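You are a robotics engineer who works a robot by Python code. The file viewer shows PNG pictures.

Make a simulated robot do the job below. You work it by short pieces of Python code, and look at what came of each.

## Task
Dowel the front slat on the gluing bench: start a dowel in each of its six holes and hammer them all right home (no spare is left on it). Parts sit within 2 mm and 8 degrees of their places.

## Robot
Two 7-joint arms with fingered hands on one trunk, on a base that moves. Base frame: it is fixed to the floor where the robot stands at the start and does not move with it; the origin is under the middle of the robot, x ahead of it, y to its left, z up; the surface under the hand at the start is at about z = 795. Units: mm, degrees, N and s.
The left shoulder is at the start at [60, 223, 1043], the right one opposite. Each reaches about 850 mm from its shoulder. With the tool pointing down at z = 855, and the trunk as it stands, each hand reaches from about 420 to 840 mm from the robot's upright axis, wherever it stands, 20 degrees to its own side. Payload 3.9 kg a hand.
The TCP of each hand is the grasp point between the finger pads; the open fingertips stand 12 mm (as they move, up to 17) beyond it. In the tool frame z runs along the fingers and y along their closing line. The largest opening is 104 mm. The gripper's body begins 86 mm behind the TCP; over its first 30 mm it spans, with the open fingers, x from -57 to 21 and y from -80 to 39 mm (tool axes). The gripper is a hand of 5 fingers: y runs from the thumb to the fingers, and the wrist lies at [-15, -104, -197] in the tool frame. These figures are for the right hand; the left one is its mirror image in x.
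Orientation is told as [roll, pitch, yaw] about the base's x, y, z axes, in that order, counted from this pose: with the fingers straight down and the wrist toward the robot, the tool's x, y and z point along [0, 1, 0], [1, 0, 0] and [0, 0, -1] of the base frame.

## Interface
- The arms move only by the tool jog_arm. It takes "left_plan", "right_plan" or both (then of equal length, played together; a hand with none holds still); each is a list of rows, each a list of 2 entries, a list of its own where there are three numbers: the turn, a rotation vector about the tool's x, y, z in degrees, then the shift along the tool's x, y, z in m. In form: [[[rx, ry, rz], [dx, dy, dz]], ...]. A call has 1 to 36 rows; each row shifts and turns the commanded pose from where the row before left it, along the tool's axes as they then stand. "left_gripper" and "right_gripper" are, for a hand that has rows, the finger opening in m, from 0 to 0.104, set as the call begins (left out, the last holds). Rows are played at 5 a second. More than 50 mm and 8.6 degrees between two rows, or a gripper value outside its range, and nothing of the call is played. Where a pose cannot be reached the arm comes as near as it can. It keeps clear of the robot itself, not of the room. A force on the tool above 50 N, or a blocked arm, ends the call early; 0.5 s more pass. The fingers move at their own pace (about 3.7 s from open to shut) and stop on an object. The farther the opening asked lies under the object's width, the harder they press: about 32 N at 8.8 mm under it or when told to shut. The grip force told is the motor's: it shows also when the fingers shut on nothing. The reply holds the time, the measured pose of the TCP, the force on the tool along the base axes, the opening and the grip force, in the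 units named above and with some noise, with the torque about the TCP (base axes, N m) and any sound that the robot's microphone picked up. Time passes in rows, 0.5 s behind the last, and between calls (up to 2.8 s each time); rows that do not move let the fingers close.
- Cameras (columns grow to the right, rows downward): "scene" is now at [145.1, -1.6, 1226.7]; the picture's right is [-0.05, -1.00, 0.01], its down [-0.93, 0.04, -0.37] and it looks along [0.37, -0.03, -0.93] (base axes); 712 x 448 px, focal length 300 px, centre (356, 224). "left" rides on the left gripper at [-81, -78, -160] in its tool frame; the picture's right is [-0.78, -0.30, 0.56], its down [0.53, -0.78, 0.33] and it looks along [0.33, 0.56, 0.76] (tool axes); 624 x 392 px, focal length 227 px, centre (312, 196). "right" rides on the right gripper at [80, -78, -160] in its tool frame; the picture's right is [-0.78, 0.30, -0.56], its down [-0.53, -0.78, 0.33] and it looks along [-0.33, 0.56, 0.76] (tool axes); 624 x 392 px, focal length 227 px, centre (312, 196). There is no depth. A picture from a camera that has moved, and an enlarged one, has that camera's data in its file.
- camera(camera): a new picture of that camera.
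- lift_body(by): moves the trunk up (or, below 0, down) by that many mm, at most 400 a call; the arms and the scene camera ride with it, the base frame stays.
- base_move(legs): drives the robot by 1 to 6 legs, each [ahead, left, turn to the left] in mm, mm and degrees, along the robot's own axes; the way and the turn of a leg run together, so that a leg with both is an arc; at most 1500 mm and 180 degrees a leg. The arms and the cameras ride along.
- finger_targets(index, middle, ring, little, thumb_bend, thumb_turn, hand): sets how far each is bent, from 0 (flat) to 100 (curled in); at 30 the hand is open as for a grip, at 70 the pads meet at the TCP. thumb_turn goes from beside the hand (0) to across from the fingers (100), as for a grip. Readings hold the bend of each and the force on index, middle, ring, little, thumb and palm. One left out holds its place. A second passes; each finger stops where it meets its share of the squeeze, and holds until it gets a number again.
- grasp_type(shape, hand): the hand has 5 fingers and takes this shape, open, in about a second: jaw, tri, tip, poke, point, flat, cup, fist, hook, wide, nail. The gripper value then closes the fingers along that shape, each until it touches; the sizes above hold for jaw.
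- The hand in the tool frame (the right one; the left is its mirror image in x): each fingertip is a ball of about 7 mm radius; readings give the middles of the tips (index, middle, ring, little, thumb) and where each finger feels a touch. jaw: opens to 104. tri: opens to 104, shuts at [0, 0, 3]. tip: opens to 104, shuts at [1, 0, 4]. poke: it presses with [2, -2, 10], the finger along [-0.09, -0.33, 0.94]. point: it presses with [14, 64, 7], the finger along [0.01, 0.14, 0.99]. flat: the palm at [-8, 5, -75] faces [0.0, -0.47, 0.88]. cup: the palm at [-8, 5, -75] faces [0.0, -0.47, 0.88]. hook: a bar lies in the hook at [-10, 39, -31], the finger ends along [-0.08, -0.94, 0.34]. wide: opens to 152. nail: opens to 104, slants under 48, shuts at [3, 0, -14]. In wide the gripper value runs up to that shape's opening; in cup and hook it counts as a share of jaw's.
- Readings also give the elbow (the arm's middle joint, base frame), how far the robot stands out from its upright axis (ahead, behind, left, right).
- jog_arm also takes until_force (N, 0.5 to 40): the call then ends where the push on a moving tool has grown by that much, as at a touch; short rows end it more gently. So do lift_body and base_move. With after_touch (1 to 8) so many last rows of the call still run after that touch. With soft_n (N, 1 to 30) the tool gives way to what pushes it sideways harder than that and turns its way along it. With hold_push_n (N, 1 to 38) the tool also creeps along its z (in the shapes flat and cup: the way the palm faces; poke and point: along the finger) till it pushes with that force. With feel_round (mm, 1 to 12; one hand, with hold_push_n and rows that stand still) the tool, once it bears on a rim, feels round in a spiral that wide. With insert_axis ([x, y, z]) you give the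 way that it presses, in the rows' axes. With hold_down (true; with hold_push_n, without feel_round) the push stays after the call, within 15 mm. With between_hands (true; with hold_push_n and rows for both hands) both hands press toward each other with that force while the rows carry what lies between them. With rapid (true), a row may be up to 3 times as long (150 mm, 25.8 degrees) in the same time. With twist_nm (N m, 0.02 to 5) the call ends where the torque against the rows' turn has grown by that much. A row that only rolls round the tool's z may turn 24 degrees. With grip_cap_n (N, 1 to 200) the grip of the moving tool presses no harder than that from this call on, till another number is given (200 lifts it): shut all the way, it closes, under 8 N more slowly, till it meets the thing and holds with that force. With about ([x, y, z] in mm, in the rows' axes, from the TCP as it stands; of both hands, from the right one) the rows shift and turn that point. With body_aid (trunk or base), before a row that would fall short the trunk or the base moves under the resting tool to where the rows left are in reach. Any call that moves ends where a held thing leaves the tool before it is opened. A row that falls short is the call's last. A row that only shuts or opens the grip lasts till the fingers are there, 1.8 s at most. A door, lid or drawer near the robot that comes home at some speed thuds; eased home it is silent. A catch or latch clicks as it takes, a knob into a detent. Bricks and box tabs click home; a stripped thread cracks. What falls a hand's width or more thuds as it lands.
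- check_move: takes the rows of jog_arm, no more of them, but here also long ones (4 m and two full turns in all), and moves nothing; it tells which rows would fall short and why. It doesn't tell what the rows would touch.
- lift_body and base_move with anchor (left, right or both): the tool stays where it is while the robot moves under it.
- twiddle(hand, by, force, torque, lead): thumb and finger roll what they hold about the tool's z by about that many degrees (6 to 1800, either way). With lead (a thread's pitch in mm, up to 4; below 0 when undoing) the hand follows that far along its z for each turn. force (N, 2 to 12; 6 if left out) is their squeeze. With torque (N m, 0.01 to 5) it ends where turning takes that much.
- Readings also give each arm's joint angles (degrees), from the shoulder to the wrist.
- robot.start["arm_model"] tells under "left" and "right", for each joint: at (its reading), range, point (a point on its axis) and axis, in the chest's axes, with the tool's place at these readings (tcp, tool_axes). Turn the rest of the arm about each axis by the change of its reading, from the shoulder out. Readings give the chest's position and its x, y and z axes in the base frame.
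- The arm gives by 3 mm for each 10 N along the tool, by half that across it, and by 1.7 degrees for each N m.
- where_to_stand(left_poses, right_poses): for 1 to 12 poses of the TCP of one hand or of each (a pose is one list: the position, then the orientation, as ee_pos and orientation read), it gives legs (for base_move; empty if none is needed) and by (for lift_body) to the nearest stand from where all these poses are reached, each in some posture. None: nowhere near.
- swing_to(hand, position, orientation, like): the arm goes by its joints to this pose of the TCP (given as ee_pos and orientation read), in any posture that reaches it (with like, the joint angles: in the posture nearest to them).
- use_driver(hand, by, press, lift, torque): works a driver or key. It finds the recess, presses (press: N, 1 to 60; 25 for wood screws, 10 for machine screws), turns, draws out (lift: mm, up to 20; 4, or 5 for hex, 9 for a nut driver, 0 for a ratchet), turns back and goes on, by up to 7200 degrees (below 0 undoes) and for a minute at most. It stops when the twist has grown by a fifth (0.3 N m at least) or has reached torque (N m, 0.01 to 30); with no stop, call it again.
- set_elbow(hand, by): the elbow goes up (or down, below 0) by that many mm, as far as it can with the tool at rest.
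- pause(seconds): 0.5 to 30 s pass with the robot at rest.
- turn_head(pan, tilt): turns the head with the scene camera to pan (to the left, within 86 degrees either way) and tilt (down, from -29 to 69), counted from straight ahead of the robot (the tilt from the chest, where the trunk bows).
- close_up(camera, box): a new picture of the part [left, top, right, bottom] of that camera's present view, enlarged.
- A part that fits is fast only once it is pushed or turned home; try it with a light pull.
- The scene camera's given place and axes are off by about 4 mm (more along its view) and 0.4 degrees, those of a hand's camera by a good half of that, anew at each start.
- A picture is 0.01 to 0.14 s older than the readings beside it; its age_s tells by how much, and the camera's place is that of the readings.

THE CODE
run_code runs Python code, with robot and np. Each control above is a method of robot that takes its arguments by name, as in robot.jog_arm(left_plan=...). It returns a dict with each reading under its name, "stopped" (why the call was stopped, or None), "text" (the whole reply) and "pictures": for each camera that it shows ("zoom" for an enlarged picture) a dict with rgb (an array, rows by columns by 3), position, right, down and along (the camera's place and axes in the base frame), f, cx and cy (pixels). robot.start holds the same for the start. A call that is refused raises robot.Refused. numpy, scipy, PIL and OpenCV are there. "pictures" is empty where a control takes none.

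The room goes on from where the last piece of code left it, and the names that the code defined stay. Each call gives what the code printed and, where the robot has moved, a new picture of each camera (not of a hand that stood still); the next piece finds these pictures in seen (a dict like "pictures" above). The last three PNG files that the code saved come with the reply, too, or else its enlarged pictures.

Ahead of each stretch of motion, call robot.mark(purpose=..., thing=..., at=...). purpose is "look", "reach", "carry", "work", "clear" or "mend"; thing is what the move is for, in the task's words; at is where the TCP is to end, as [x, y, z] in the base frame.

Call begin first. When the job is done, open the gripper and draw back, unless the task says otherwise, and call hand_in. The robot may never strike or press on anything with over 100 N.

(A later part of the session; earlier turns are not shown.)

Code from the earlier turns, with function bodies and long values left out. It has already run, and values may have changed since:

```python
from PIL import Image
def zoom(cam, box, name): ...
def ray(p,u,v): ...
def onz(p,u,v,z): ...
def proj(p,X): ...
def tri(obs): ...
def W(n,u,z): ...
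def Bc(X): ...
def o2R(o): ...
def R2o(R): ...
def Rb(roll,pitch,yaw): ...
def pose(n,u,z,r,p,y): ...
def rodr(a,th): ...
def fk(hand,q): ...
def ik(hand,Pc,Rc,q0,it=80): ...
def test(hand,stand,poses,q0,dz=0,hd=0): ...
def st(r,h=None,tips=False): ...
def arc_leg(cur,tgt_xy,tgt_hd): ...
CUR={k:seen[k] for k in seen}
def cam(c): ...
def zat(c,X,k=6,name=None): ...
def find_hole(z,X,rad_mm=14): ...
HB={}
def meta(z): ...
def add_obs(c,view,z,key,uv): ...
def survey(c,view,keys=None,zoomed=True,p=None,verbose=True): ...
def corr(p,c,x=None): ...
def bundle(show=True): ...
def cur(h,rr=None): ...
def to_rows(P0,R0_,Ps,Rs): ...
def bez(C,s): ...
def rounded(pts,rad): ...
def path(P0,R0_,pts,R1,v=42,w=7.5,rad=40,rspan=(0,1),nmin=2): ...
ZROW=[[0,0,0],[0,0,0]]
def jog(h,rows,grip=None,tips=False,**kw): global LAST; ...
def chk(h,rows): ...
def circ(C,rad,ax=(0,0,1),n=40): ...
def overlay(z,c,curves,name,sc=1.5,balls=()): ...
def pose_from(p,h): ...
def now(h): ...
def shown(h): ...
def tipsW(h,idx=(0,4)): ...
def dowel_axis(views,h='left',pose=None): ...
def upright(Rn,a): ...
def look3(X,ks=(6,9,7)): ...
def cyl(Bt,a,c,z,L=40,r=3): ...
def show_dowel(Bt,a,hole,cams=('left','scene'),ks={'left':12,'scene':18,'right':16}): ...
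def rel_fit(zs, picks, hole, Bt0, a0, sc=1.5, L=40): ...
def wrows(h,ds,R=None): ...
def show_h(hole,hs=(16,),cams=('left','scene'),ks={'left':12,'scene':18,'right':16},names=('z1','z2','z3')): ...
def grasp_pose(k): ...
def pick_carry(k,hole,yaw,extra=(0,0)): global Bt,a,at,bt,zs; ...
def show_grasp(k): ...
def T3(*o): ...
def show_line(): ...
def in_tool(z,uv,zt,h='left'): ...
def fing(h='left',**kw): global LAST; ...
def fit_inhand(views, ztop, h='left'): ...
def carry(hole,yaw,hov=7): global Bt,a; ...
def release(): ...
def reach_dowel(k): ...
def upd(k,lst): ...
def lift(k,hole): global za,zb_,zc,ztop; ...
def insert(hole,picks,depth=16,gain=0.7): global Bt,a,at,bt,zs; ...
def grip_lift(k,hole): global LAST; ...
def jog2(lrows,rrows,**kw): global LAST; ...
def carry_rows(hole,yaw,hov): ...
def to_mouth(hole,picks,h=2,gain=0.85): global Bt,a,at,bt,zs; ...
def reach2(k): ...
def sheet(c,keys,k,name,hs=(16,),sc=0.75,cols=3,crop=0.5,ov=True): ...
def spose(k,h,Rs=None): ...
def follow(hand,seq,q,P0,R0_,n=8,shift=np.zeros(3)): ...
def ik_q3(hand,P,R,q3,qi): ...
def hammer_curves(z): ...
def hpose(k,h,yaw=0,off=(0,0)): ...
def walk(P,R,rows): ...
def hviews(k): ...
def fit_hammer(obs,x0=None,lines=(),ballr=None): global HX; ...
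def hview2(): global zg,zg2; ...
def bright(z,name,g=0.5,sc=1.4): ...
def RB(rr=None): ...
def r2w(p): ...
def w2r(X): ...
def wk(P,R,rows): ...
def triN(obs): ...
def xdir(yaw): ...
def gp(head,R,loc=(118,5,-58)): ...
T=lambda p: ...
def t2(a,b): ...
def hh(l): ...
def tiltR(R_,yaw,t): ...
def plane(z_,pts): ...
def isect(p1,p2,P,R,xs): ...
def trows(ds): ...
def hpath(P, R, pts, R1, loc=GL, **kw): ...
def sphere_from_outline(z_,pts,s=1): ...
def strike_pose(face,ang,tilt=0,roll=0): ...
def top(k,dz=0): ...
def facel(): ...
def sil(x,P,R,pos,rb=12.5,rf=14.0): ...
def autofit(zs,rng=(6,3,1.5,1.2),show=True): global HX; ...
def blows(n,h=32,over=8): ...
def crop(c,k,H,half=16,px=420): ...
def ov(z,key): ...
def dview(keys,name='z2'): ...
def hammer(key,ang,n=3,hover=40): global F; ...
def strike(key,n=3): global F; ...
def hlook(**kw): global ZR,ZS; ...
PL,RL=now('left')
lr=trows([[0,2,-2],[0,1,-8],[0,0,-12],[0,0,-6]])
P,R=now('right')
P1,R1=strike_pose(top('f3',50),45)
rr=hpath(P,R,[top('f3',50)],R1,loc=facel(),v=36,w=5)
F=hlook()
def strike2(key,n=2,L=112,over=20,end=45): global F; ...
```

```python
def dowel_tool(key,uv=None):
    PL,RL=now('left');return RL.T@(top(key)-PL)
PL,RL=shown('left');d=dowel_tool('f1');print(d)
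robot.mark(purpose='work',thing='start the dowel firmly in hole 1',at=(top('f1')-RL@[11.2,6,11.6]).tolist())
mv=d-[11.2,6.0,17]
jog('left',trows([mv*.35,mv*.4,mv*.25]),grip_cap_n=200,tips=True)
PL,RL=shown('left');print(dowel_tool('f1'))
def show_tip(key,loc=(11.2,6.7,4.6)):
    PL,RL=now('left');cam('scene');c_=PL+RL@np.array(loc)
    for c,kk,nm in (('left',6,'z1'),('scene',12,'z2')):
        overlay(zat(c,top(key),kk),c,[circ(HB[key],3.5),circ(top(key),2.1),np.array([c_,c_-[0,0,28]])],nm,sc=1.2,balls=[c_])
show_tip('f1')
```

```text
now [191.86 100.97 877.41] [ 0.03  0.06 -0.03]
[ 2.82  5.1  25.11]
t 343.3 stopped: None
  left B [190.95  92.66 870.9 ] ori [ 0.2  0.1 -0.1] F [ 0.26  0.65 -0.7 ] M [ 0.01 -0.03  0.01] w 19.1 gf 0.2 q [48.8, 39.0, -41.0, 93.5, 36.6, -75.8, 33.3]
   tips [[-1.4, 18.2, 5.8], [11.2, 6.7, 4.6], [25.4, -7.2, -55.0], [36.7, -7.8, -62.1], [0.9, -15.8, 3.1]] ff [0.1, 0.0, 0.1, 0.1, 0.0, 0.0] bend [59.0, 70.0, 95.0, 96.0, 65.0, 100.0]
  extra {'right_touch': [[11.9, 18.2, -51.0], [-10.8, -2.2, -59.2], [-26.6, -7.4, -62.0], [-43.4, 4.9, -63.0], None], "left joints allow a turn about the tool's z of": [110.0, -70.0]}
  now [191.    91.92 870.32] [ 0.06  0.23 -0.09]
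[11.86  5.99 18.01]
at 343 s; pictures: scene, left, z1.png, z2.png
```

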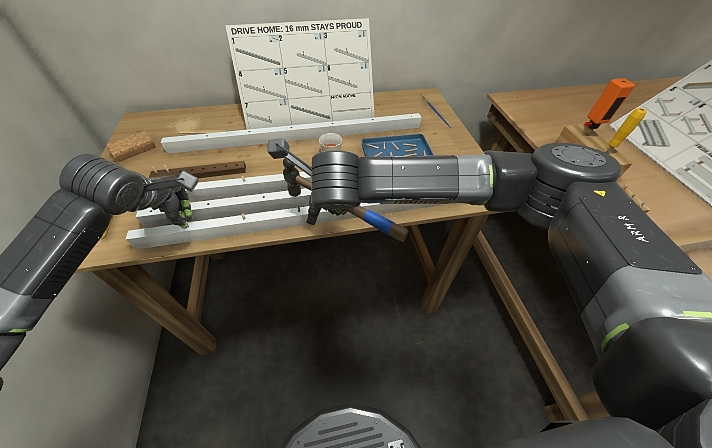

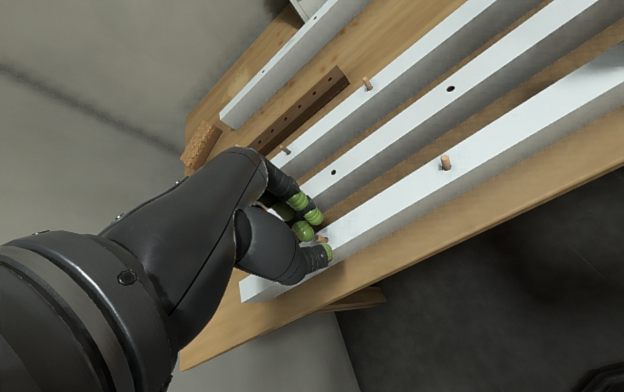

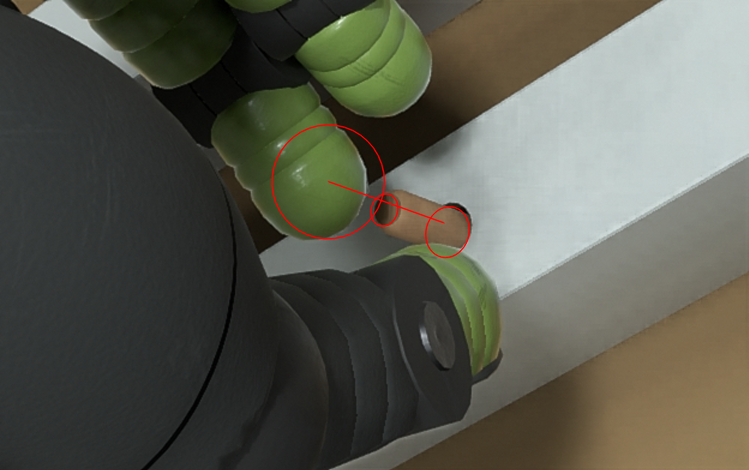

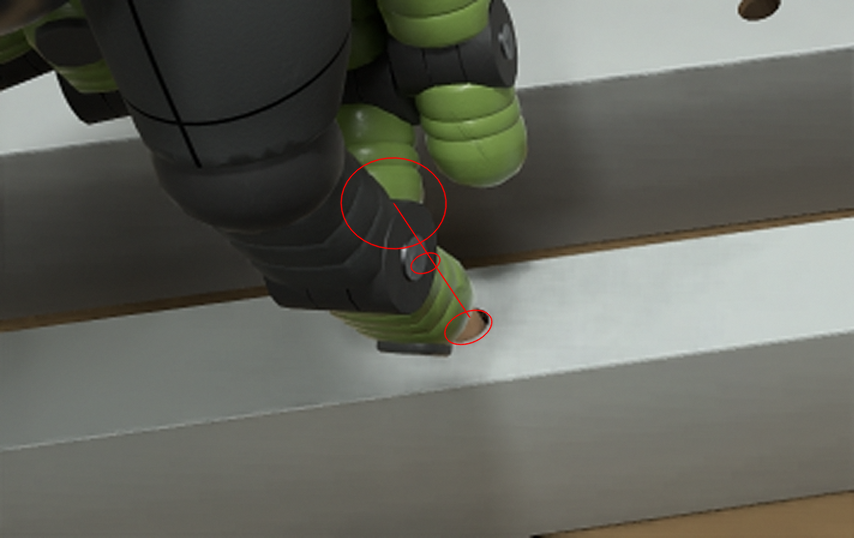

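```python
jog('left',wrows('left',[[0,0,-3]]*2+[[0,0,-1.5]]*9),until_force=14,tips=True)
LAST=robot.pause(seconds=0.5);st(LAST,'left',True)
PL,RL=shown('left');print(dowel_tool('f1'));show_tip('f1',LAST['left_fingertips'][1])
```

```text
t 346.0 stopped: stopped in row 11 (left hand): the force on the tool changed by as much as was asked; the commanded pose now lies on the row's line, as far along as the tool got
  left B [192.97  92.62 859.9 ] ori [ 0.3 -0.4 -0.1] F [0.45 0.04 0.7 ] M [-0.01 -0.02  0.01] w 18.7 gf 0.0 q [47.7, 38.8, -41.1, 93.0, 35.5, -74.1, 33.3]
   tips [[-1.9, 16.7, 5.8], [8.9, 20.2, 10.0], [25.4, -7.2, -55.0], [36.7, -7.8, -62.1], [0.9, -15.8, 3.1]] ff [0.0, 0.0, 0.0, 0.0, 0.0, 0.0] bend [60.0, 57.0, 95.0, 96.0, 65.0, 100.0]
  extra {'right_touch': [[12.0, 17.9, -49.6], [-11.0, -2.3, -59.0], [-26.8, -6.6, -61.8], [-43.3, 4.5, -63.2], None], "left joints allow a turn about the tool's z of": [110.0, -130.0], 'stopped in row 11 (left hand)': "the force on the tool changed by as much as was asked; the commanded pose now lies on the row's line, as far along as the tool got"}
t 346.6 stopped: None
  left B [191.76  93.63 862.3 ] ori [ 0.3  0.1 -0.1] F [ 1.42 -1.31  1.4 ] M [ 0.01 -0.04 -0.04] w 19.0 gf 1.6 q [48.1, 38.7, -41.1, 92.8, 35.9, -74.7, 33.1]
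   tips [[-2.2, 18.2, 6.5], [10.4, 7.6, 4.0], [25.4, -7.2, -55.0], [36.7, -7.8, -62.1], [0.9, -15.8, 3.1]] ff [0.0, 2.1, 0.0, 0.0, 0.0, 0.0] bend [60.0, 69.0, 95.0, 96.0, 64.0, 100.0]
  extra {'left_mean force': [0.53, 0.31, 1.06], 'left_touch': [None, [10.3, 5.5, 11.2], None, None, None], 'right_mean force': [0.14, -0.15, -3.91], 'right_touch': [[11.7, 17.4, -50.0], [-11.3, -1.8, -59.5], [-27.3, -6.2, -62.6], [-43.3, 4.1, -63.3], None]}
  now [192.42  92.87 862.07] [ 0.18  0.24 -0.2 ]
[10.9   4.56  9.67]
at 347 s; pictures: scene, left, z1.png, z2.png
```

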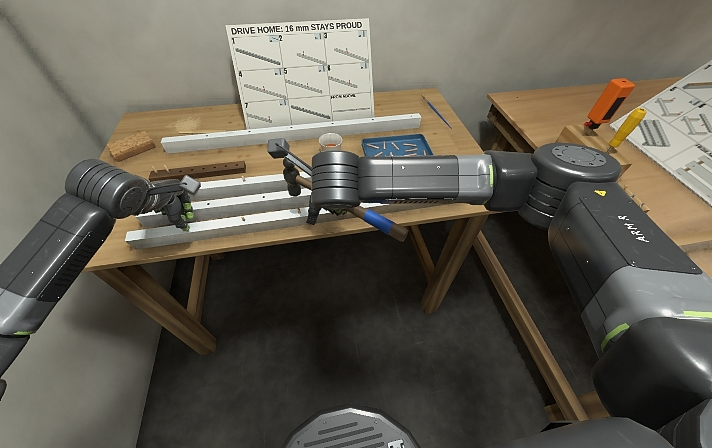

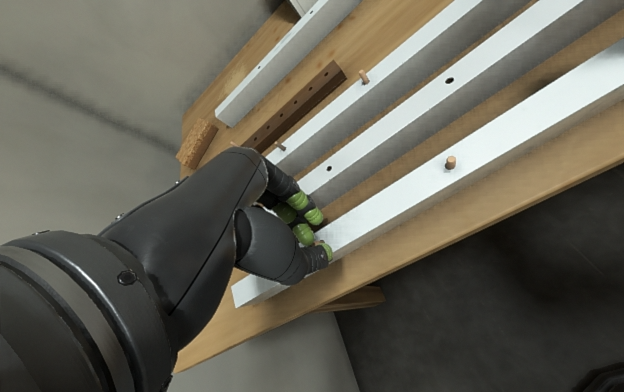

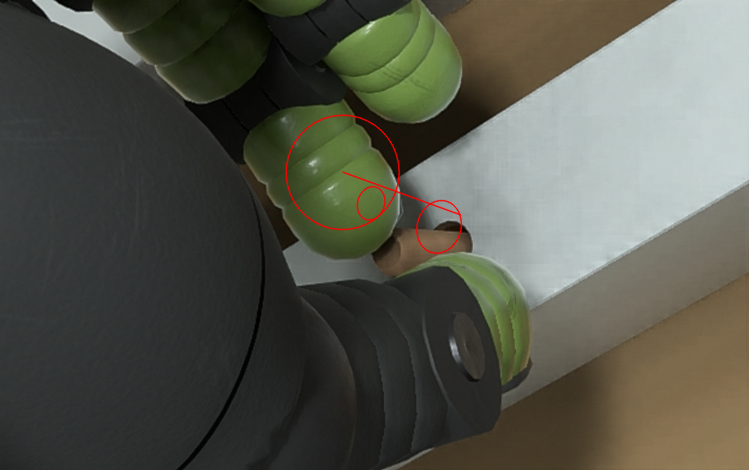

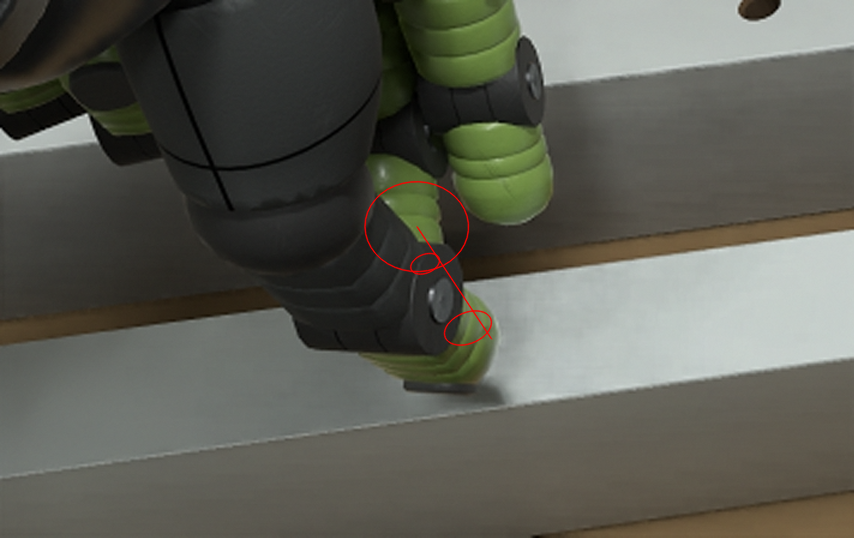

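```python
for c in ['scene','left','right']: cam(c)
z=zat('scene',W(200,120,820),4,'z1');z=zat('left',HB['f2'],3,None);overlay(z,'left',[circ(HB['f2'],3.5),circ(top('f2'),2.1)],'z2',sc=1.2);dview(['f2','f3'],'z3')
```

```text
at 347 s; pictures: z1.png, z2.png, z3.png
```

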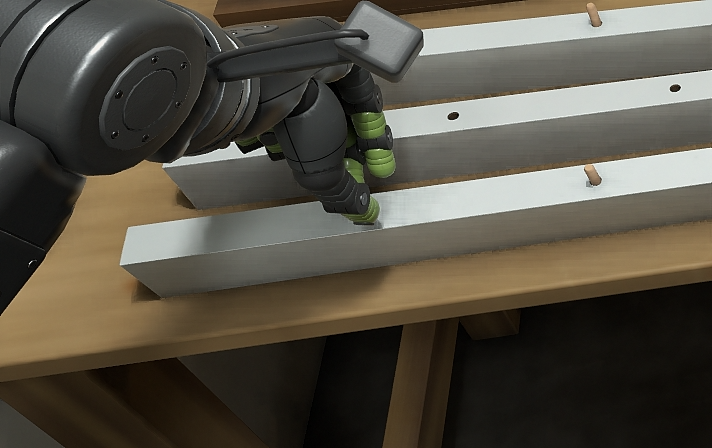

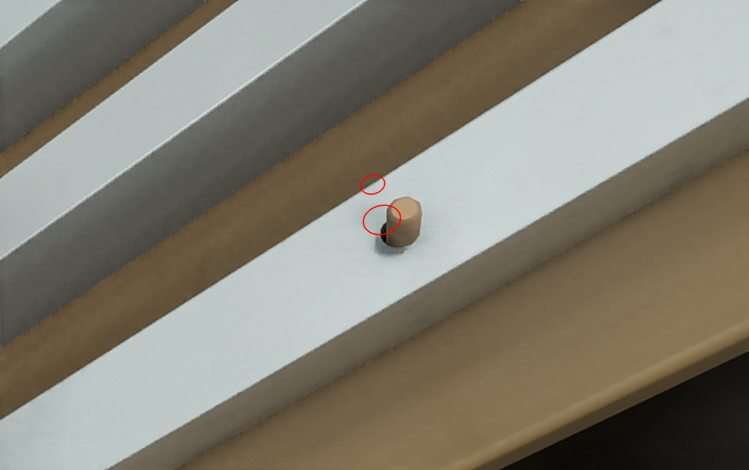

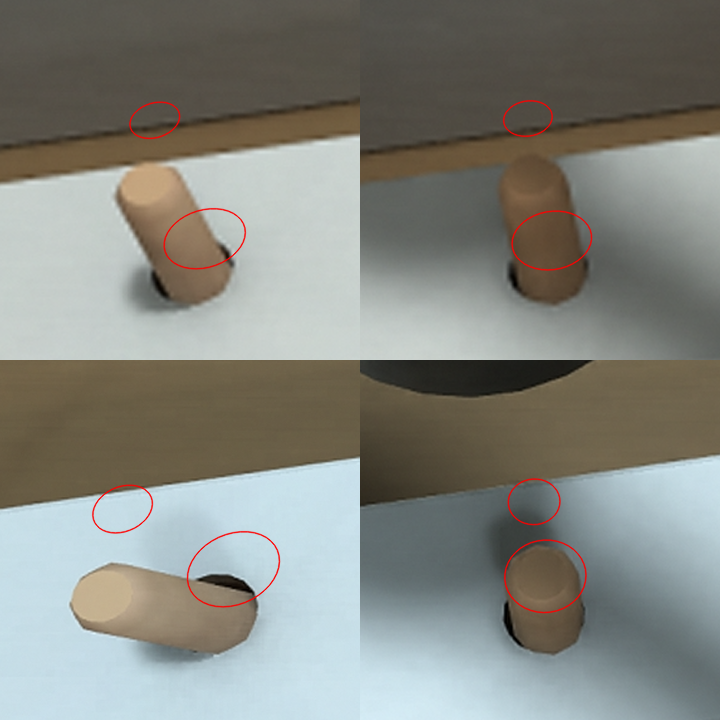

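```python
PL,RL=now('left');robot.mark(purpose='mend',thing='tipped front slat',at=(PL+W(4,0,14)).tolist())
jog('left',wrows('left',[W(1,0,.3),W(1,0,.5),W(1,0,.7),W(1,0,1.5),W(0,0,4),W(0,0,7)])+[ZROW],tips=True)
PL,RL=shown('left');print(dowel_tool('f1'));show_tip('f1',LAST['left_fingertips'][1]);dview(['f2','f3'],'z3')
```

```text
t 348.8 stopped: None
  left B [196.12  91.06 874.2 ] ori [ 0.3  0.2 -0.1] F [-0.33 -0.3   0.7 ] M [ 0.    0.01 -0.03] w 18.9 gf 0.0 q [49.8, 38.3, -40.8, 92.5, 36.7, -76.4, 32.5]
   tips [[-2.2, 18.2, 6.5], [10.4, 7.6, 4.0], [25.4, -7.2, -55.0], [36.7, -7.8, -62.1], [0.9, -15.8, 3.1]] ff [0.0, 0.0, 0.2, 0.0, 0.0, 0.0] bend [59.0, 70.0, 95.0, 96.0, 65.0, 100.0]
  extra {'right_touch': [[11.4, 18.5, -50.0], [-11.6, -1.7, -59.2], [-26.7, -6.4, -61.9], [-42.6, 4.8, -62.3], None], "left joints allow a turn about the tool's z of": [110.0, -70.0]}
  now [195.67  93.58 874.11] [ 0.14  0.25 -0.12]
[10.17  1.34 21.82]
at 349 s; pictures: scene, left, z1.png, z2.png, z3.png
```

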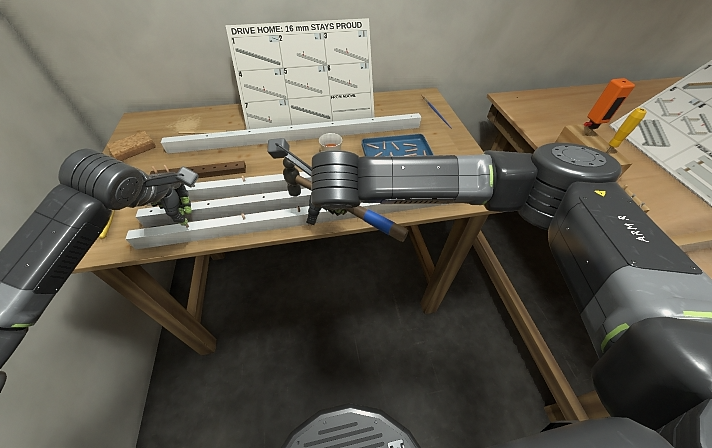

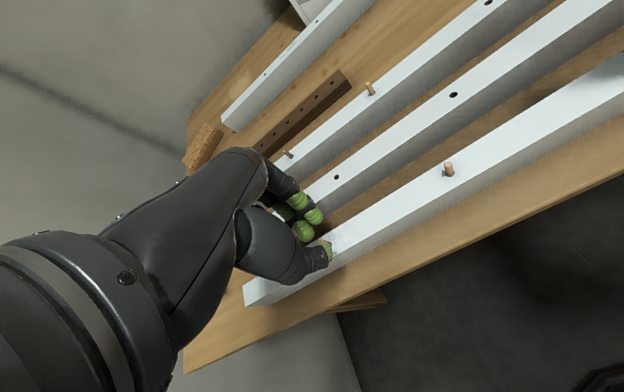

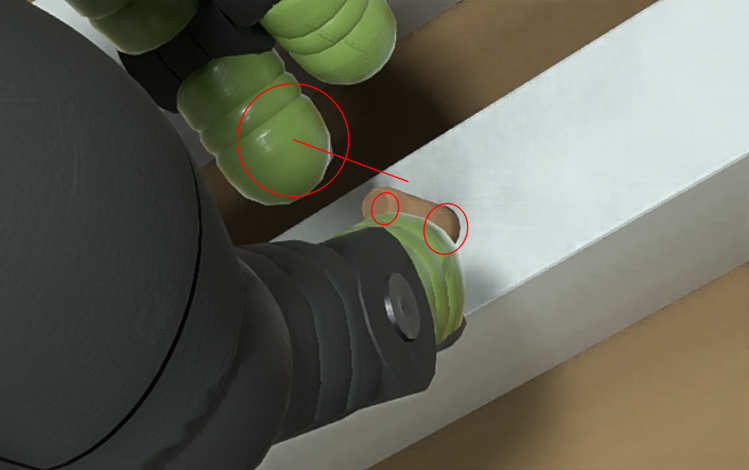

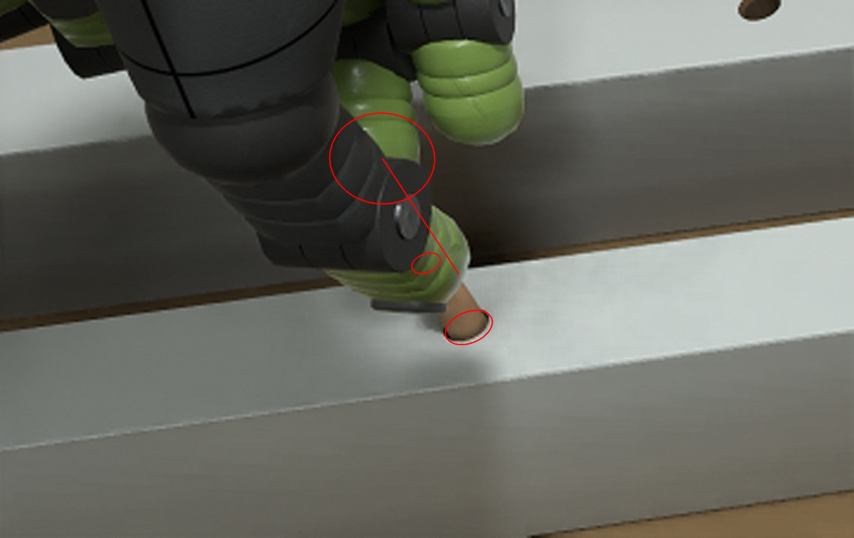

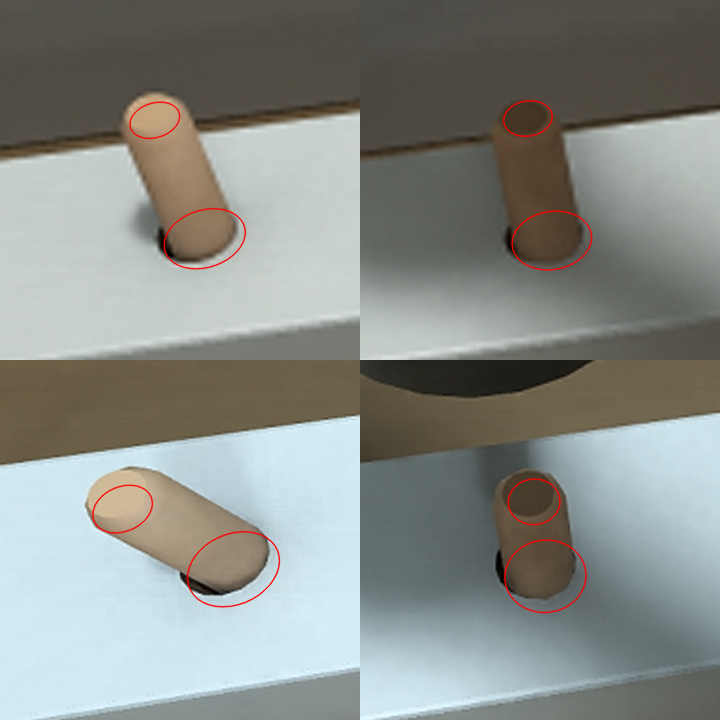

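```python
robot.mark(purpose='reach',thing='dowel in the front slat',at=(top('f1')-RL@[1.6,7,-2]).tolist())
d=np.array([11.3,1.2,21.9])
a1=d-[0.5,3.5,16];a2=np.array([0,0,9]);a3=np.array([-.3,-1,6]);a4=np.array([-.8,-2.5,2.5])
jog('left',trows([a1*.45,a1*.55,a2,a3,a4]),grip_cap_n=7,tips=True)
print(dowel_tool('f1'))
Zp=crop('left',8,HB['f1'],px=400)
fing('left',thumb_bend=74)
LAST=robot.pause(seconds=0.6);st(LAST,'left',True)
cam('left');Zq=crop('left',8,HB['f1'],px=400)
Image.fromarray(np.hstack([ov(Zp,'f1'),ov(Zq,'f1')])).save('z1.png')
```

```text
t 350.1 stopped: None
  left B [190.2 103.6 851.7] ori [ 0.3  0.2 -0.1] F [-0.65  0.26  0.7 ] M [ 0.02 -0.01  0.04] w 18.9 gf 0.1 q [46.6, 39.5, -40.6, 92.3, 36.0, -73.0, 32.2]
   tips [[-2.2, 18.2, 6.5], [10.4, 7.6, 4.0], [25.4, -7.2, -55.0], [36.7, -7.8, -62.1], [0.9, -15.8, 3.1]] ff [0.0, 0.1, 0.0, 0.0, 0.1, 0.0] bend [59.0, 70.0, 95.0, 96.0, 65.0, 100.0]
  extra {'right_touch': [[12.2, 17.7, -50.0], [-11.0, -1.9, -59.3], [-26.7, -7.3, -62.4], [-42.5, 5.3, -62.5], None], "left joints allow a turn about the tool's z of": [110.0, -80.0]}
[ 1.78  7.11 -2.29]
t 351.4 stopped: None
  left B [190.37 103.75 852.1 ] ori [ 0.3  0.2 -0.1] F [-0.7  -0.15  0.1 ] M [ 0.   -0.02 -0.01] w 4.7 gf 0.8 q [46.6, 39.6, -40.6, 92.3, 36.0, -73.0, 32.2]
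   tips [[-2.2, 18.2, 6.5], [10.4, 7.6, 4.0], [25.4, -7.2, -55.0], [36.7, -7.8, -62.1], [-1.4, -0.1, -0.8]] ff [0.4, 0.0, 0.0, 0.0, 0.2, 0.0] bend [59.0, 70.0, 95.0, 96.0, 74.0, 100.0]
  extra {'left_mean force': [0.04, 0.13, -0.24], 'right_mean force': [0.01, -0.1, -3.95], 'right_touch': [[12.0, 18.4, -49.6], [-11.4, -2.2, -58.6], [-26.3, -6.6, -62.8], [-43.0, 4.7, -62.9], None]}
t 352.0 stopped: None
  left B [190.33 103.66 852.  ] ori [ 0.3  0.2 -0.1] F [-0.17  0.39 -1.2 ] M [-0.01  0.    0.  ] w 4.3 gf 0.3 q [46.6, 39.6, -40.6, 92.3, 36.0, -73.0, 32.2]
   tips [[-2.2, 18.2, 6.5], [10.4, 7.6, 4.0], [25.4, -7.2, -55.0], [36.7, -7.8, -62.1], [-1.4, -0.1, -0.8]] ff [0.4, 0.0, 0.0, 0.0, 0.4, 0.1] bend [59.0, 70.0, 95.0, 96.0, 74.0, 100.0]
  extra {'left_mean force': [0.03, 0.34, 0.26], 'left_touch': [[0.6, 13.1, 5.8], None, None, None, [0.1, 6.4, 0.6]], 'right_mean force': [0.33, -0.1, -4.3], 'right_touch': [[12.5, 18.2, -50.3], [-10.9, -1.9, -59.4], [-26.2, -7.6, -62.2], [-43.2, 4.8, -63.2], None]}
at 352 s; pictures: scene, left, z1.png
```

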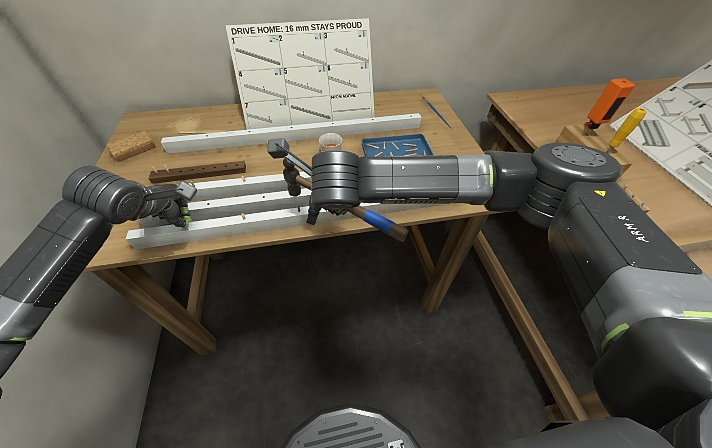

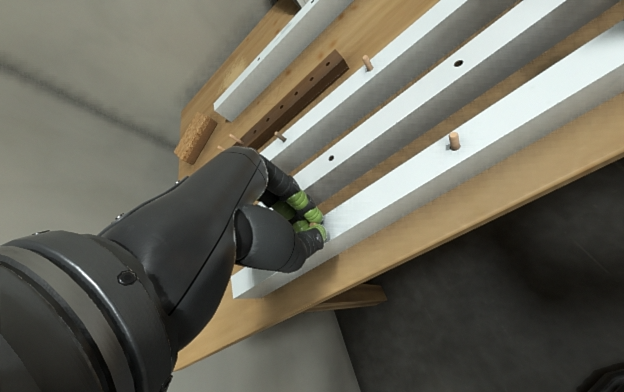

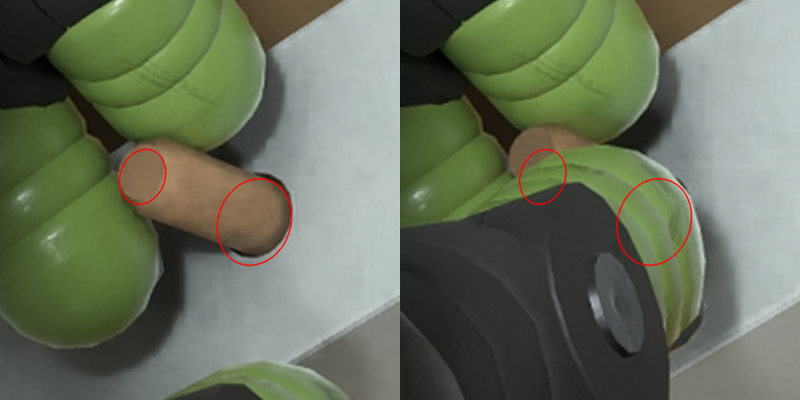

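```python
PL,RL=now('left');robot.mark(purpose='clear',thing='dowel in the front slat',at=(PL+[0,0,28]).tolist())
fing('left',thumb_bend=64)
jog('left',trows([[0,2,-2],[0,1,-8],[0,0,-12],[0,0,-6]]))
F=hlook(show=False);B3=crop('scene',16,HB['f3'],px=360)
X_=40;d=top('f3',150-X_)-F
P,R=now('right');robot.mark(purpose='work',thing='dowel in the front slat',at=(P+d).tolist())
rows=wrows('right',[d*.6,d*.4,[0,0,0],[0,0,0],[0,0,-149],[0,0,149]]);chk('right',rows)
r1=jog('right',rows,rapid=True,tips=True);pa_=r1['pictures'].get('right');ps_=r1['pictures'].get('scene')
print({k:v for k,v in pa_.items() if k!='rgb'}, ps_.get('age_s'))
za_=zat('scene',(300,130),6,None);print(za_.get('age_s'))
LAST=robot.pause(seconds=0.5);st(LAST,'right');zb2=zat('scene',(300,130),6,None);pb_=cam('right')
Image.fromarray(np.hstack([np.asarray(za_['rgb']),np.asarray(zb2['rgb'])]).astype('uint8')).save('z3.png')
F=hlook();Image.fromarray(np.hstack([ov(B3,'f3'),ov(crop('scene',16,HB['f3'],px=360),'f3')])).save('z2.png')
```

```text
t 352.9 stopped: None
  left B [190.37 103.75 852.  ] ori [ 0.3  0.2 -0.1] F [-0.95  0.59  0.6 ] M [-0.02 -0.01  0.02] w 18.5 gf 0.1 q [46.6, 39.6, -40.6, 92.3, 36.0, -73.0, 32.2]
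   tips [[-2.2, 18.2, 6.5], [10.4, 7.6, 4.0], [25.4, -7.2, -55.0], [36.7, -7.8, -62.1], [0.3, -15.3, 3.1]] ff [0.0, 0.1, 0.0, 0.0, 0.1, 0.1] bend [59.0, 70.0, 95.0, 96.0, 65.0, 100.0]
  extra {'left_mean force': [-0.01, 0.02, -0.17], 'right_mean force': [-0.14, -0.09, -4.66], 'right_touch': [[11.6, 18.1, -49.2], [-10.4, -1.7, -59.9], [-27.1, -7.5, -62.6], [-43.7, 4.5, -63.8], None]}
t 354.1 stopped: None
  left B [191.83 102.53 880.9 ] ori [ 0.3  0.2 -0.1] F [-0.68 -0.91  0.3 ] M [-0.01  0.02  0.02] w 18.9 gf 0.0 q [49.4, 39.7, -39.7, 93.3, 37.8, -76.7, 31.7]
  extra {'right_touch': [[12.6, 17.8, -49.9], [-11.3, -2.3, -59.0], [-26.4, -7.3, -61.5], [-42.9, 4.9, -62.8], None], "left joints allow a turn about the tool's z of": [110.0, -70.0]}
head [ 86.98  24.86 -28.07] face world [ 198.29 -146.17  900.12] face dir [ 0.02  0.   -1.  ] handle [0.7  0.71 0.02] rms 0.3
6 every row is in reach
right fingertips at the last pose, as now bent (base frame): [[190.0, -145.0, 1014.0], [185.0, -158.0, 1008.0], [179.0, -172.0, 1007.0], [170.0, -182.0, 1012.0], [172.0, -126.0, 966.0]]
t 356.4 stopped: None
  right B [ 130.83 -188.46  963.2 ] ori [ 22.6   8.1 -32.9] F [-0.44 -1.12 -4.4 ] M [-0.05  0.16  0.01] w 39.8 gf 13.2 q [86.3, 26.8, -84.1, 106.9, 50.3, -88.8, 121.5]
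   tips [[5.2, -4.6, -58.2], [-8.2, -6.7, -57.7], [-25.0, -10.7, -63.5], [-33.5, -16.9, -70.0], [-0.7, -20.5, -6.7]] ff [9.9, 1.2, 7.5, 2.0, 0.0, 5.4] bend [100.0, 100.0, 100.0, 100.0, 50.0, 100.0]
  extra {'right_touch': [[10.9, 17.0, -50.5], [-10.1, -2.4, -58.2], [-26.2, -8.1, -62.6], [-43.3, 4.5, -63.7], None], "right joints allow a turn about the tool's z of": [70.0, -80.0]}
Traceback (most recent call last):
  File "code169", line 9, in <module>
    print({k:v for k,v in pa_.items() if k!='rgb'}, ps_.get('age_s'))
                          ^^^^^^^^^
AttributeError: 'NoneType' object has no attribute 'items'
at 356 s; pictures: scene, right, left, 1430_zoom.png, 1431_zoom.png, 1433_zoom.png
```

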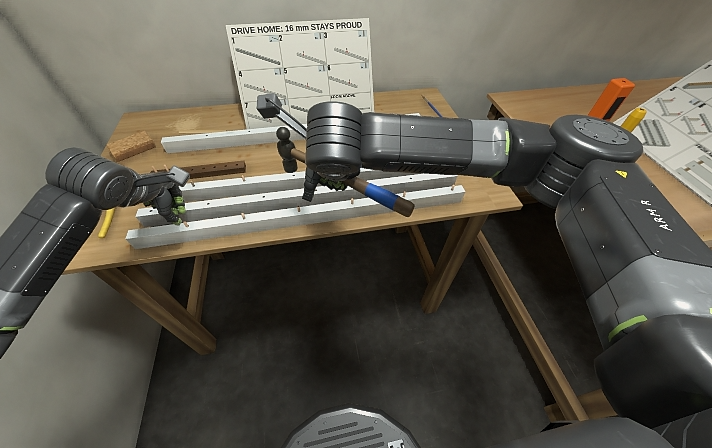

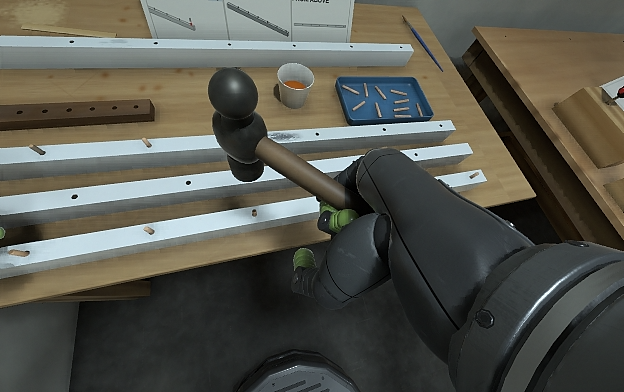

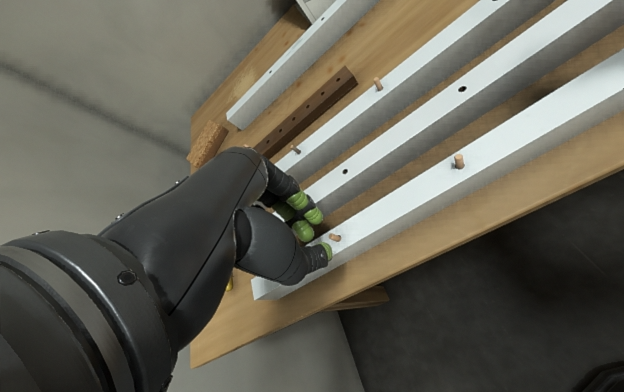

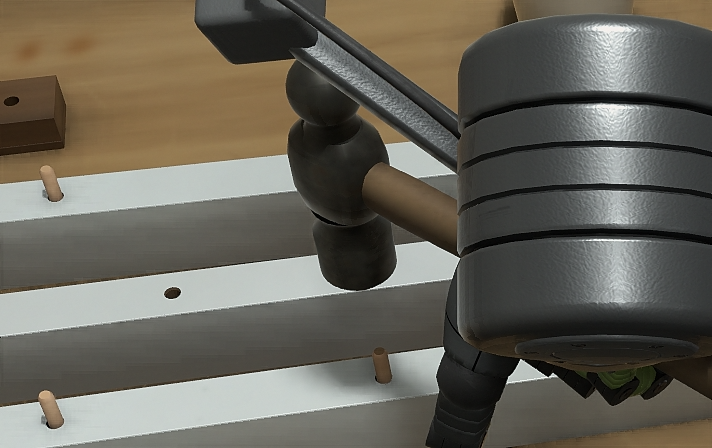

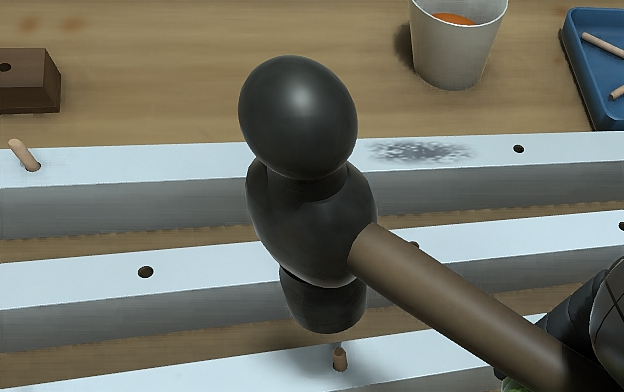

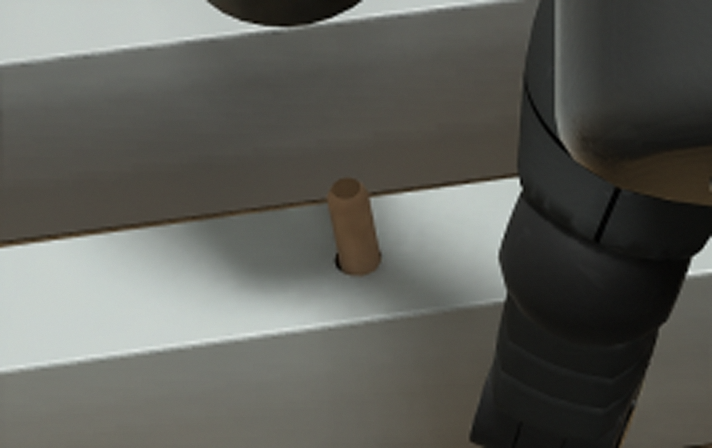

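```python
r_=robot.camera(camera='scene');print({k:v for k,v in r_.items() if k in('time_s','right_ee_pos')}, r_['text'][:300]);CUR['scene']=r_['pictures']['scene'];print({k:v for k,v in CUR['scene'].items() if k!='rgb'})
P,R=shown('right')
F=hlook();Image.fromarray(np.hstack([ov(B3,'f3'),ov(crop('scene',16,HB['f3'],px=360),'f3'),ov(crop('right',9,HB['f3'],px=360),'f3')])).save('z2.png')
```

```text
{} taken
{'position': array([-204. , -274.4, 1368.1]), 'right': array([ 0.18, -0.98,  0.01]), 'down': array([-0.76, -0.15, -0.63]), 'along': array([ 0.62,  0.11, -0.77]), 'f': 300.0, 'cx': 356.0, 'cy': 224.0, 'age_s': 0.034}
  now [ 131.66 -187.9   962.26] [ 22.41   7.93 -33.07]
head [ 87.13  25.56 -26.7 ] face world [ 199.42 -147.86  965.41] face dir [ 0.03 -0.01 -1.  ] handle [0.71 0.71 0.01] rms 0.37
at 356 s; pictures: z1.png, z2.png
```

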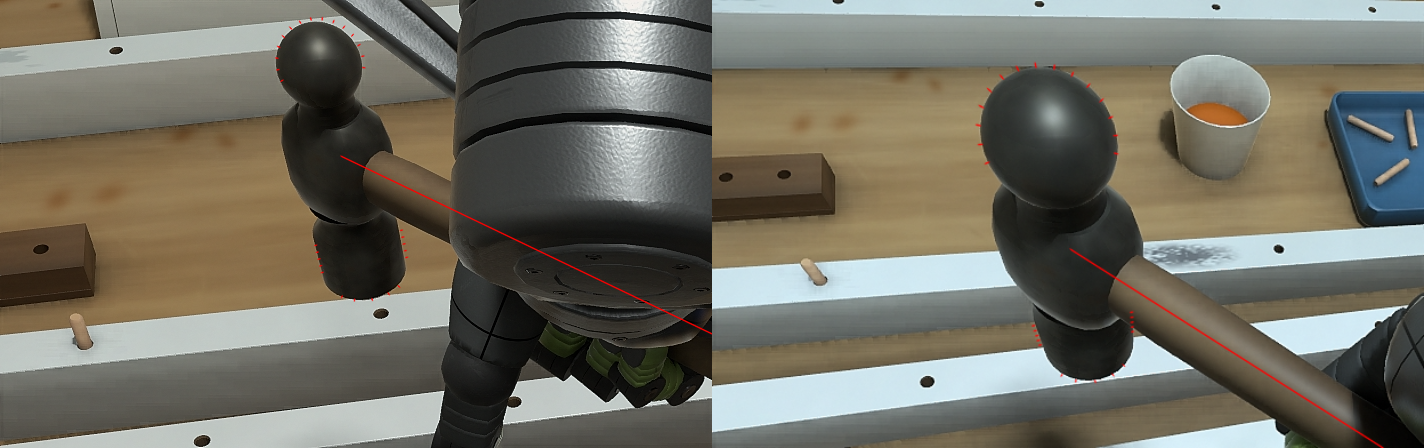

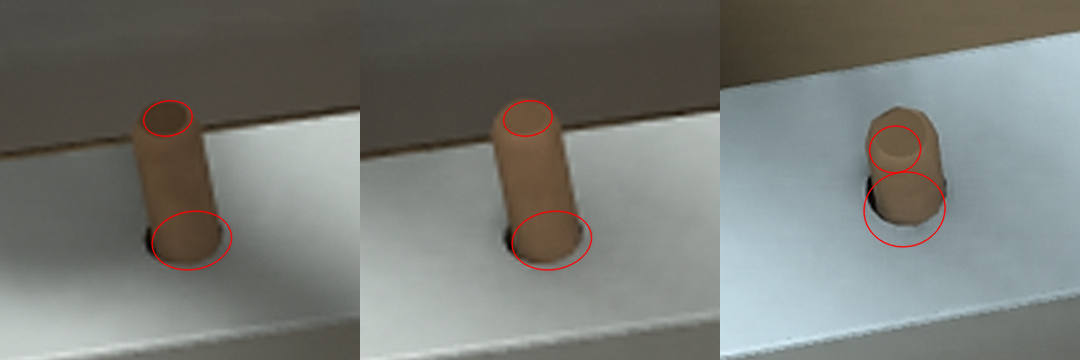

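```python
P,R=now('right');P1,R1=strike_pose(top('f5',70),45)
rr=hpath(P,R,[top('f5',70)],R1,loc=facel(),v=38,w=5)
PL,RL=now('left');RT=Rb(0,0,-12);Pg=top('f3')-RT@[1.6,7,-2];Pa=top('f3')-RT@[0.5,3.5,17]
lr=path(PL,RL,[PL+W(0,-40,12),Pa+W(0,30,25),Pa],RT,v=34,rad=25)
robot.mark(purpose='reach',thing='dowel in the front slat',at=Pg.tolist())
print(len(lr),len(rr));jog2(lr,rr);print('elbow',Bc(LAST['right_elbow']))
print(dowel_tool('f3'));cam('scene');show_h(HB['f3'],ks={'left':6,'scene':12});
```

```text
10 10
t 359.6 stopped: None
  left B [ 195.69 -147.7   870.5 ] ori [  0.    0.1 -11.8] F [-1.03  0.94 -0.1 ] M [-0.01 -0.02  0.  ] w 18.9 gf 0.1 q [56.7, 11.5, -53.2, 83.5, 26.0, -79.8, 38.6]
   tips [[-2.2, 18.2, 6.5], [10.4, 7.6, 4.0], [25.4, -7.2, -55.0], [36.7, -7.8, -62.1], [0.3, -15.3, 3.1]] ff [0.0, 0.1, 0.1, 0.0, 0.1, 0.0] bend [59.0, 70.0, 95.0, 96.0, 65.0, 100.0]
  right B [ 133.94 -447.42  913.8 ] ori [ 22.5  10.1 -32.8] F [ 0.3   0.21 -4.7 ] M [-0.07  0.17  0.01] w 39.8 gf 13.2 q [79.0, 66.4, -83.6, 109.9, 57.0, -62.9, 93.7]
   tips [[5.2, -4.6, -58.2], [-8.2, -6.7, -57.7], [-25.0, -10.7, -63.5], [-33.5, -16.9, -70.0], [-0.7, -20.5, -6.7]] ff [10.4, 1.2, 7.5, 1.8, 0.0, 5.4] bend [100.0, 100.0, 100.0, 100.0, 50.0, 100.0]
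  extra {'right_touch': [[11.1, 16.7, -49.6], [-9.5, -2.7, -57.6], [-26.4, -8.2, -61.9], [-43.4, 5.3, -63.9], None], "left joints allow a turn about the tool's z of": [100.0, -100.0], "right joints allow a turn about the tool's z of": [120.0, -40.0]}
elbow [-206.47 -676.4  1129.3 ]
[-0.95  3.52 16.46]
at 360 s; pictures: scene, right, left, z1.png, z2.png
```

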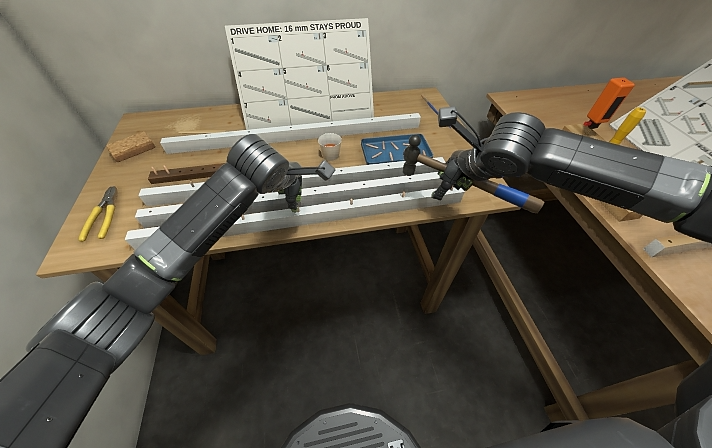

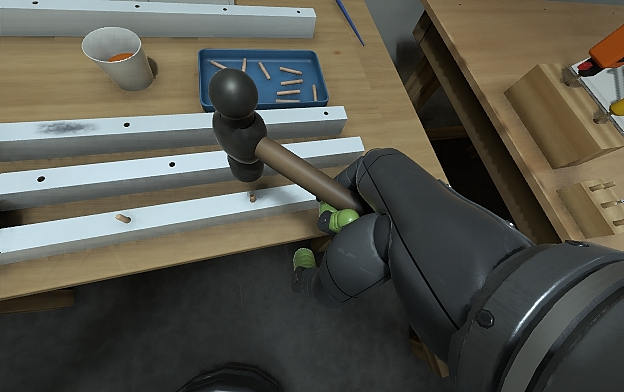

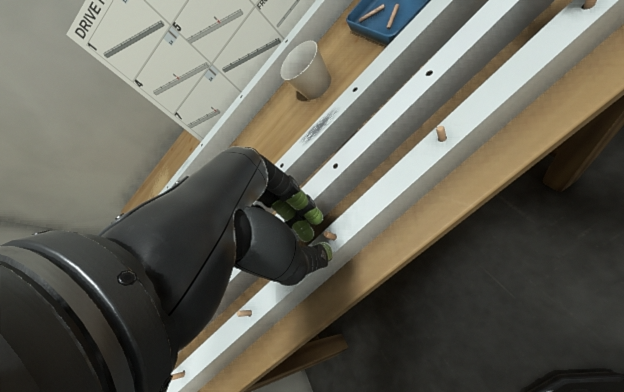

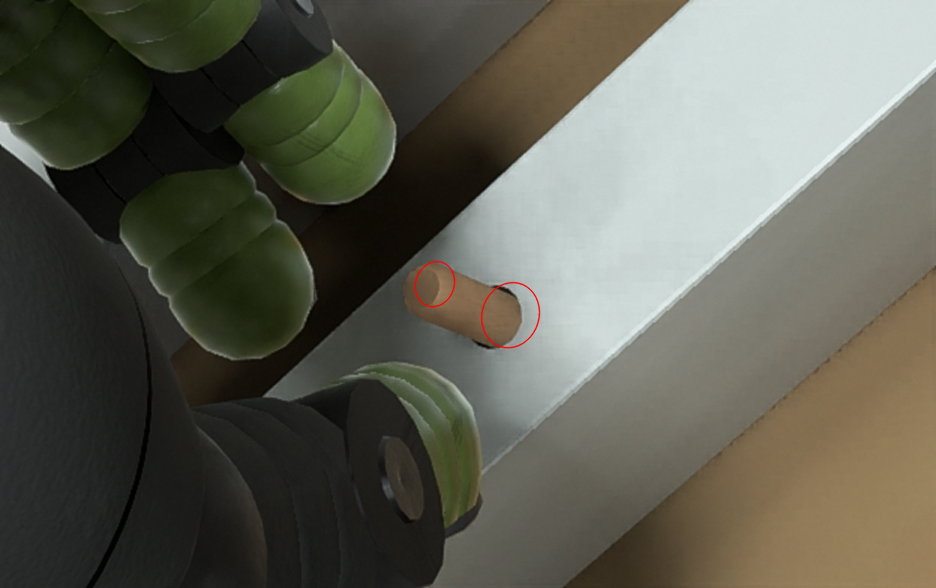

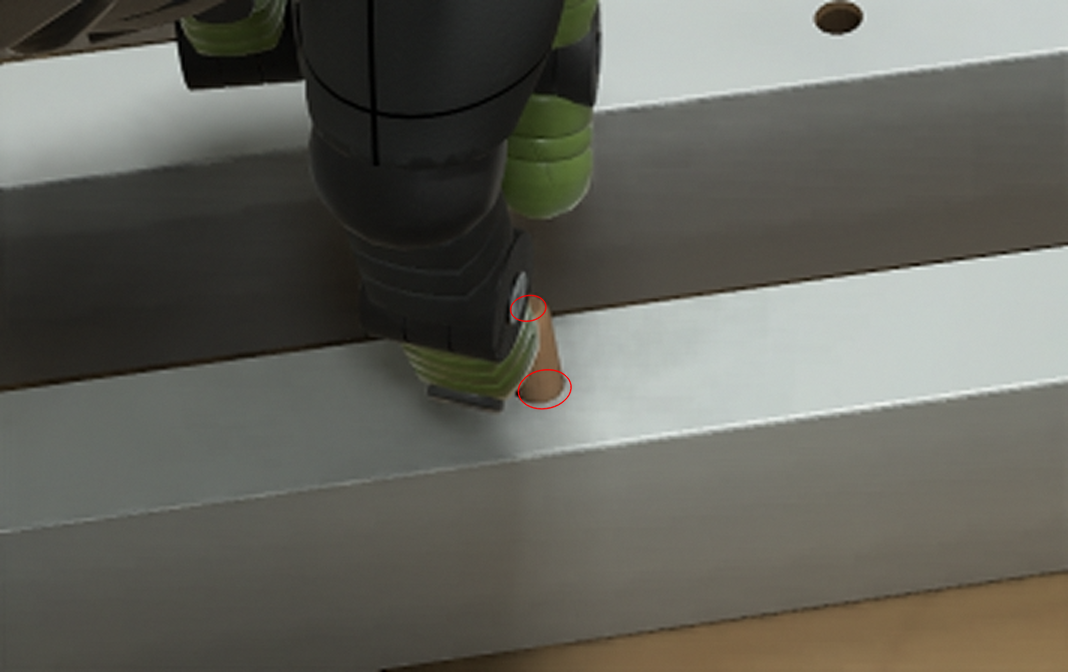

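```python
jog('left',trows([[0,0,5],[0,-.3,7],[-.4,-1.5,4.5],[-.8,-2.8,2]]))
print(dowel_tool('f3'));Zp=crop('left',8,HB['f3'],px=400)
fing('left',thumb_bend=74.5)
cam('left');Zq=crop('left',8,HB['f3'],px=400)
PL,RL=now('left');robot.mark(purpose='work',thing='light pull on the dowel',at=(PL+[0,0,5]).tolist())
jog('left',[ZROW]+wrows('left',[[0,0,1.5],[0,0,1.5],[0,0,2]])+[ZROW]*2,tips=True)
cam('left');Zr=crop('left',8,HB['f3'],px=400)
Image.fromarray(np.hstack([ov(z_,'f3') for z_ in (Zp,Zq,Zr)])).save('z1.png')
```

```text
t 360.8 stopped: None
  left B [ 191.84 -147.9   851.3 ] ori [  0.1   0.  -11.8] F [ 0.82 -0.11 -0.4 ] M [ 0.03  0.01 -0.01] w 18.9 gf 0.0 q [54.9, 11.6, -53.9, 83.2, 24.7, -78.0, 39.0]
  extra {'right_touch': [[11.0, 17.6, -50.3], [-10.1, -2.0, -57.9], [-26.7, -8.0, -63.0], [-43.4, 4.8, -65.0], None], "left joints allow a turn about the tool's z of": [100.0, -90.0]}
[ 1.    7.12 -1.35]
t 361.9 stopped: None
  left B [ 191.99 -148.07  851.4 ] ori [  0.    0.  -11.8] F [-0.15  0.17 -0.6 ] M [-0.04  0.03 -0.02] w 4.9 gf 0.0 q [54.9, 11.6, -53.9, 83.2, 24.7, -78.0, 39.0]
   tips [[-2.2, 18.2, 6.5], [10.4, 7.6, 4.0], [25.4, -7.2, -55.0], [36.7, -7.8, -62.1], [-0.8, -1.2, 1.1]] ff [0.1, 0.1, 0.2, 0.1, 0.2, 0.0] bend [59.0, 70.0, 95.0, 96.0, 74.0, 100.0]
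  extra {'left_mean force': [0.13, 0.27, 0.21], 'right_mean force': [0.21, 0.01, -4.21], 'right_touch': [[11.4, 17.3, -50.0], [-10.2, -1.3, -57.2], [-27.2, -8.1, -62.7], [-43.0, 4.8, -64.0], None]}
t 363.7 stopped: None
  left B [ 191.1  -147.61  855.5 ] ori [  0.1   0.1 -11.8] F [ 0.24  0.34 -0.6 ] M [ 0.01 -0.01 -0.01] w 4.8 gf 0.2 q [55.2, 11.6, -53.7, 83.6, 24.9, -78.7, 39.0]
   tips [[-2.2, 18.2, 6.5], [10.4, 7.6, 4.0], [25.4, -7.2, -55.0], [36.7, -7.8, -62.1], [-1.9, 0.0, 0.8]] ff [0.2, 0.1, 0.0, 0.0, 0.3, 0.1] bend [59.0, 70.0, 95.0, 96.0, 74.0, 100.0]
  extra {'left_mean force': [0.15, 0.16, 0.14], 'right_mean force': [-0.18, 0.34, -4.16], 'right_touch': [[11.0, 16.6, -50.3], [-10.3, -2.1, -57.6], [-26.5, -7.5, -63.0], [-43.7, 4.9, -64.5], None], "left joints allow a turn about the tool's z of": [100.0, -90.0]}
at 364 s; pictures: scene, left, z1.png
```

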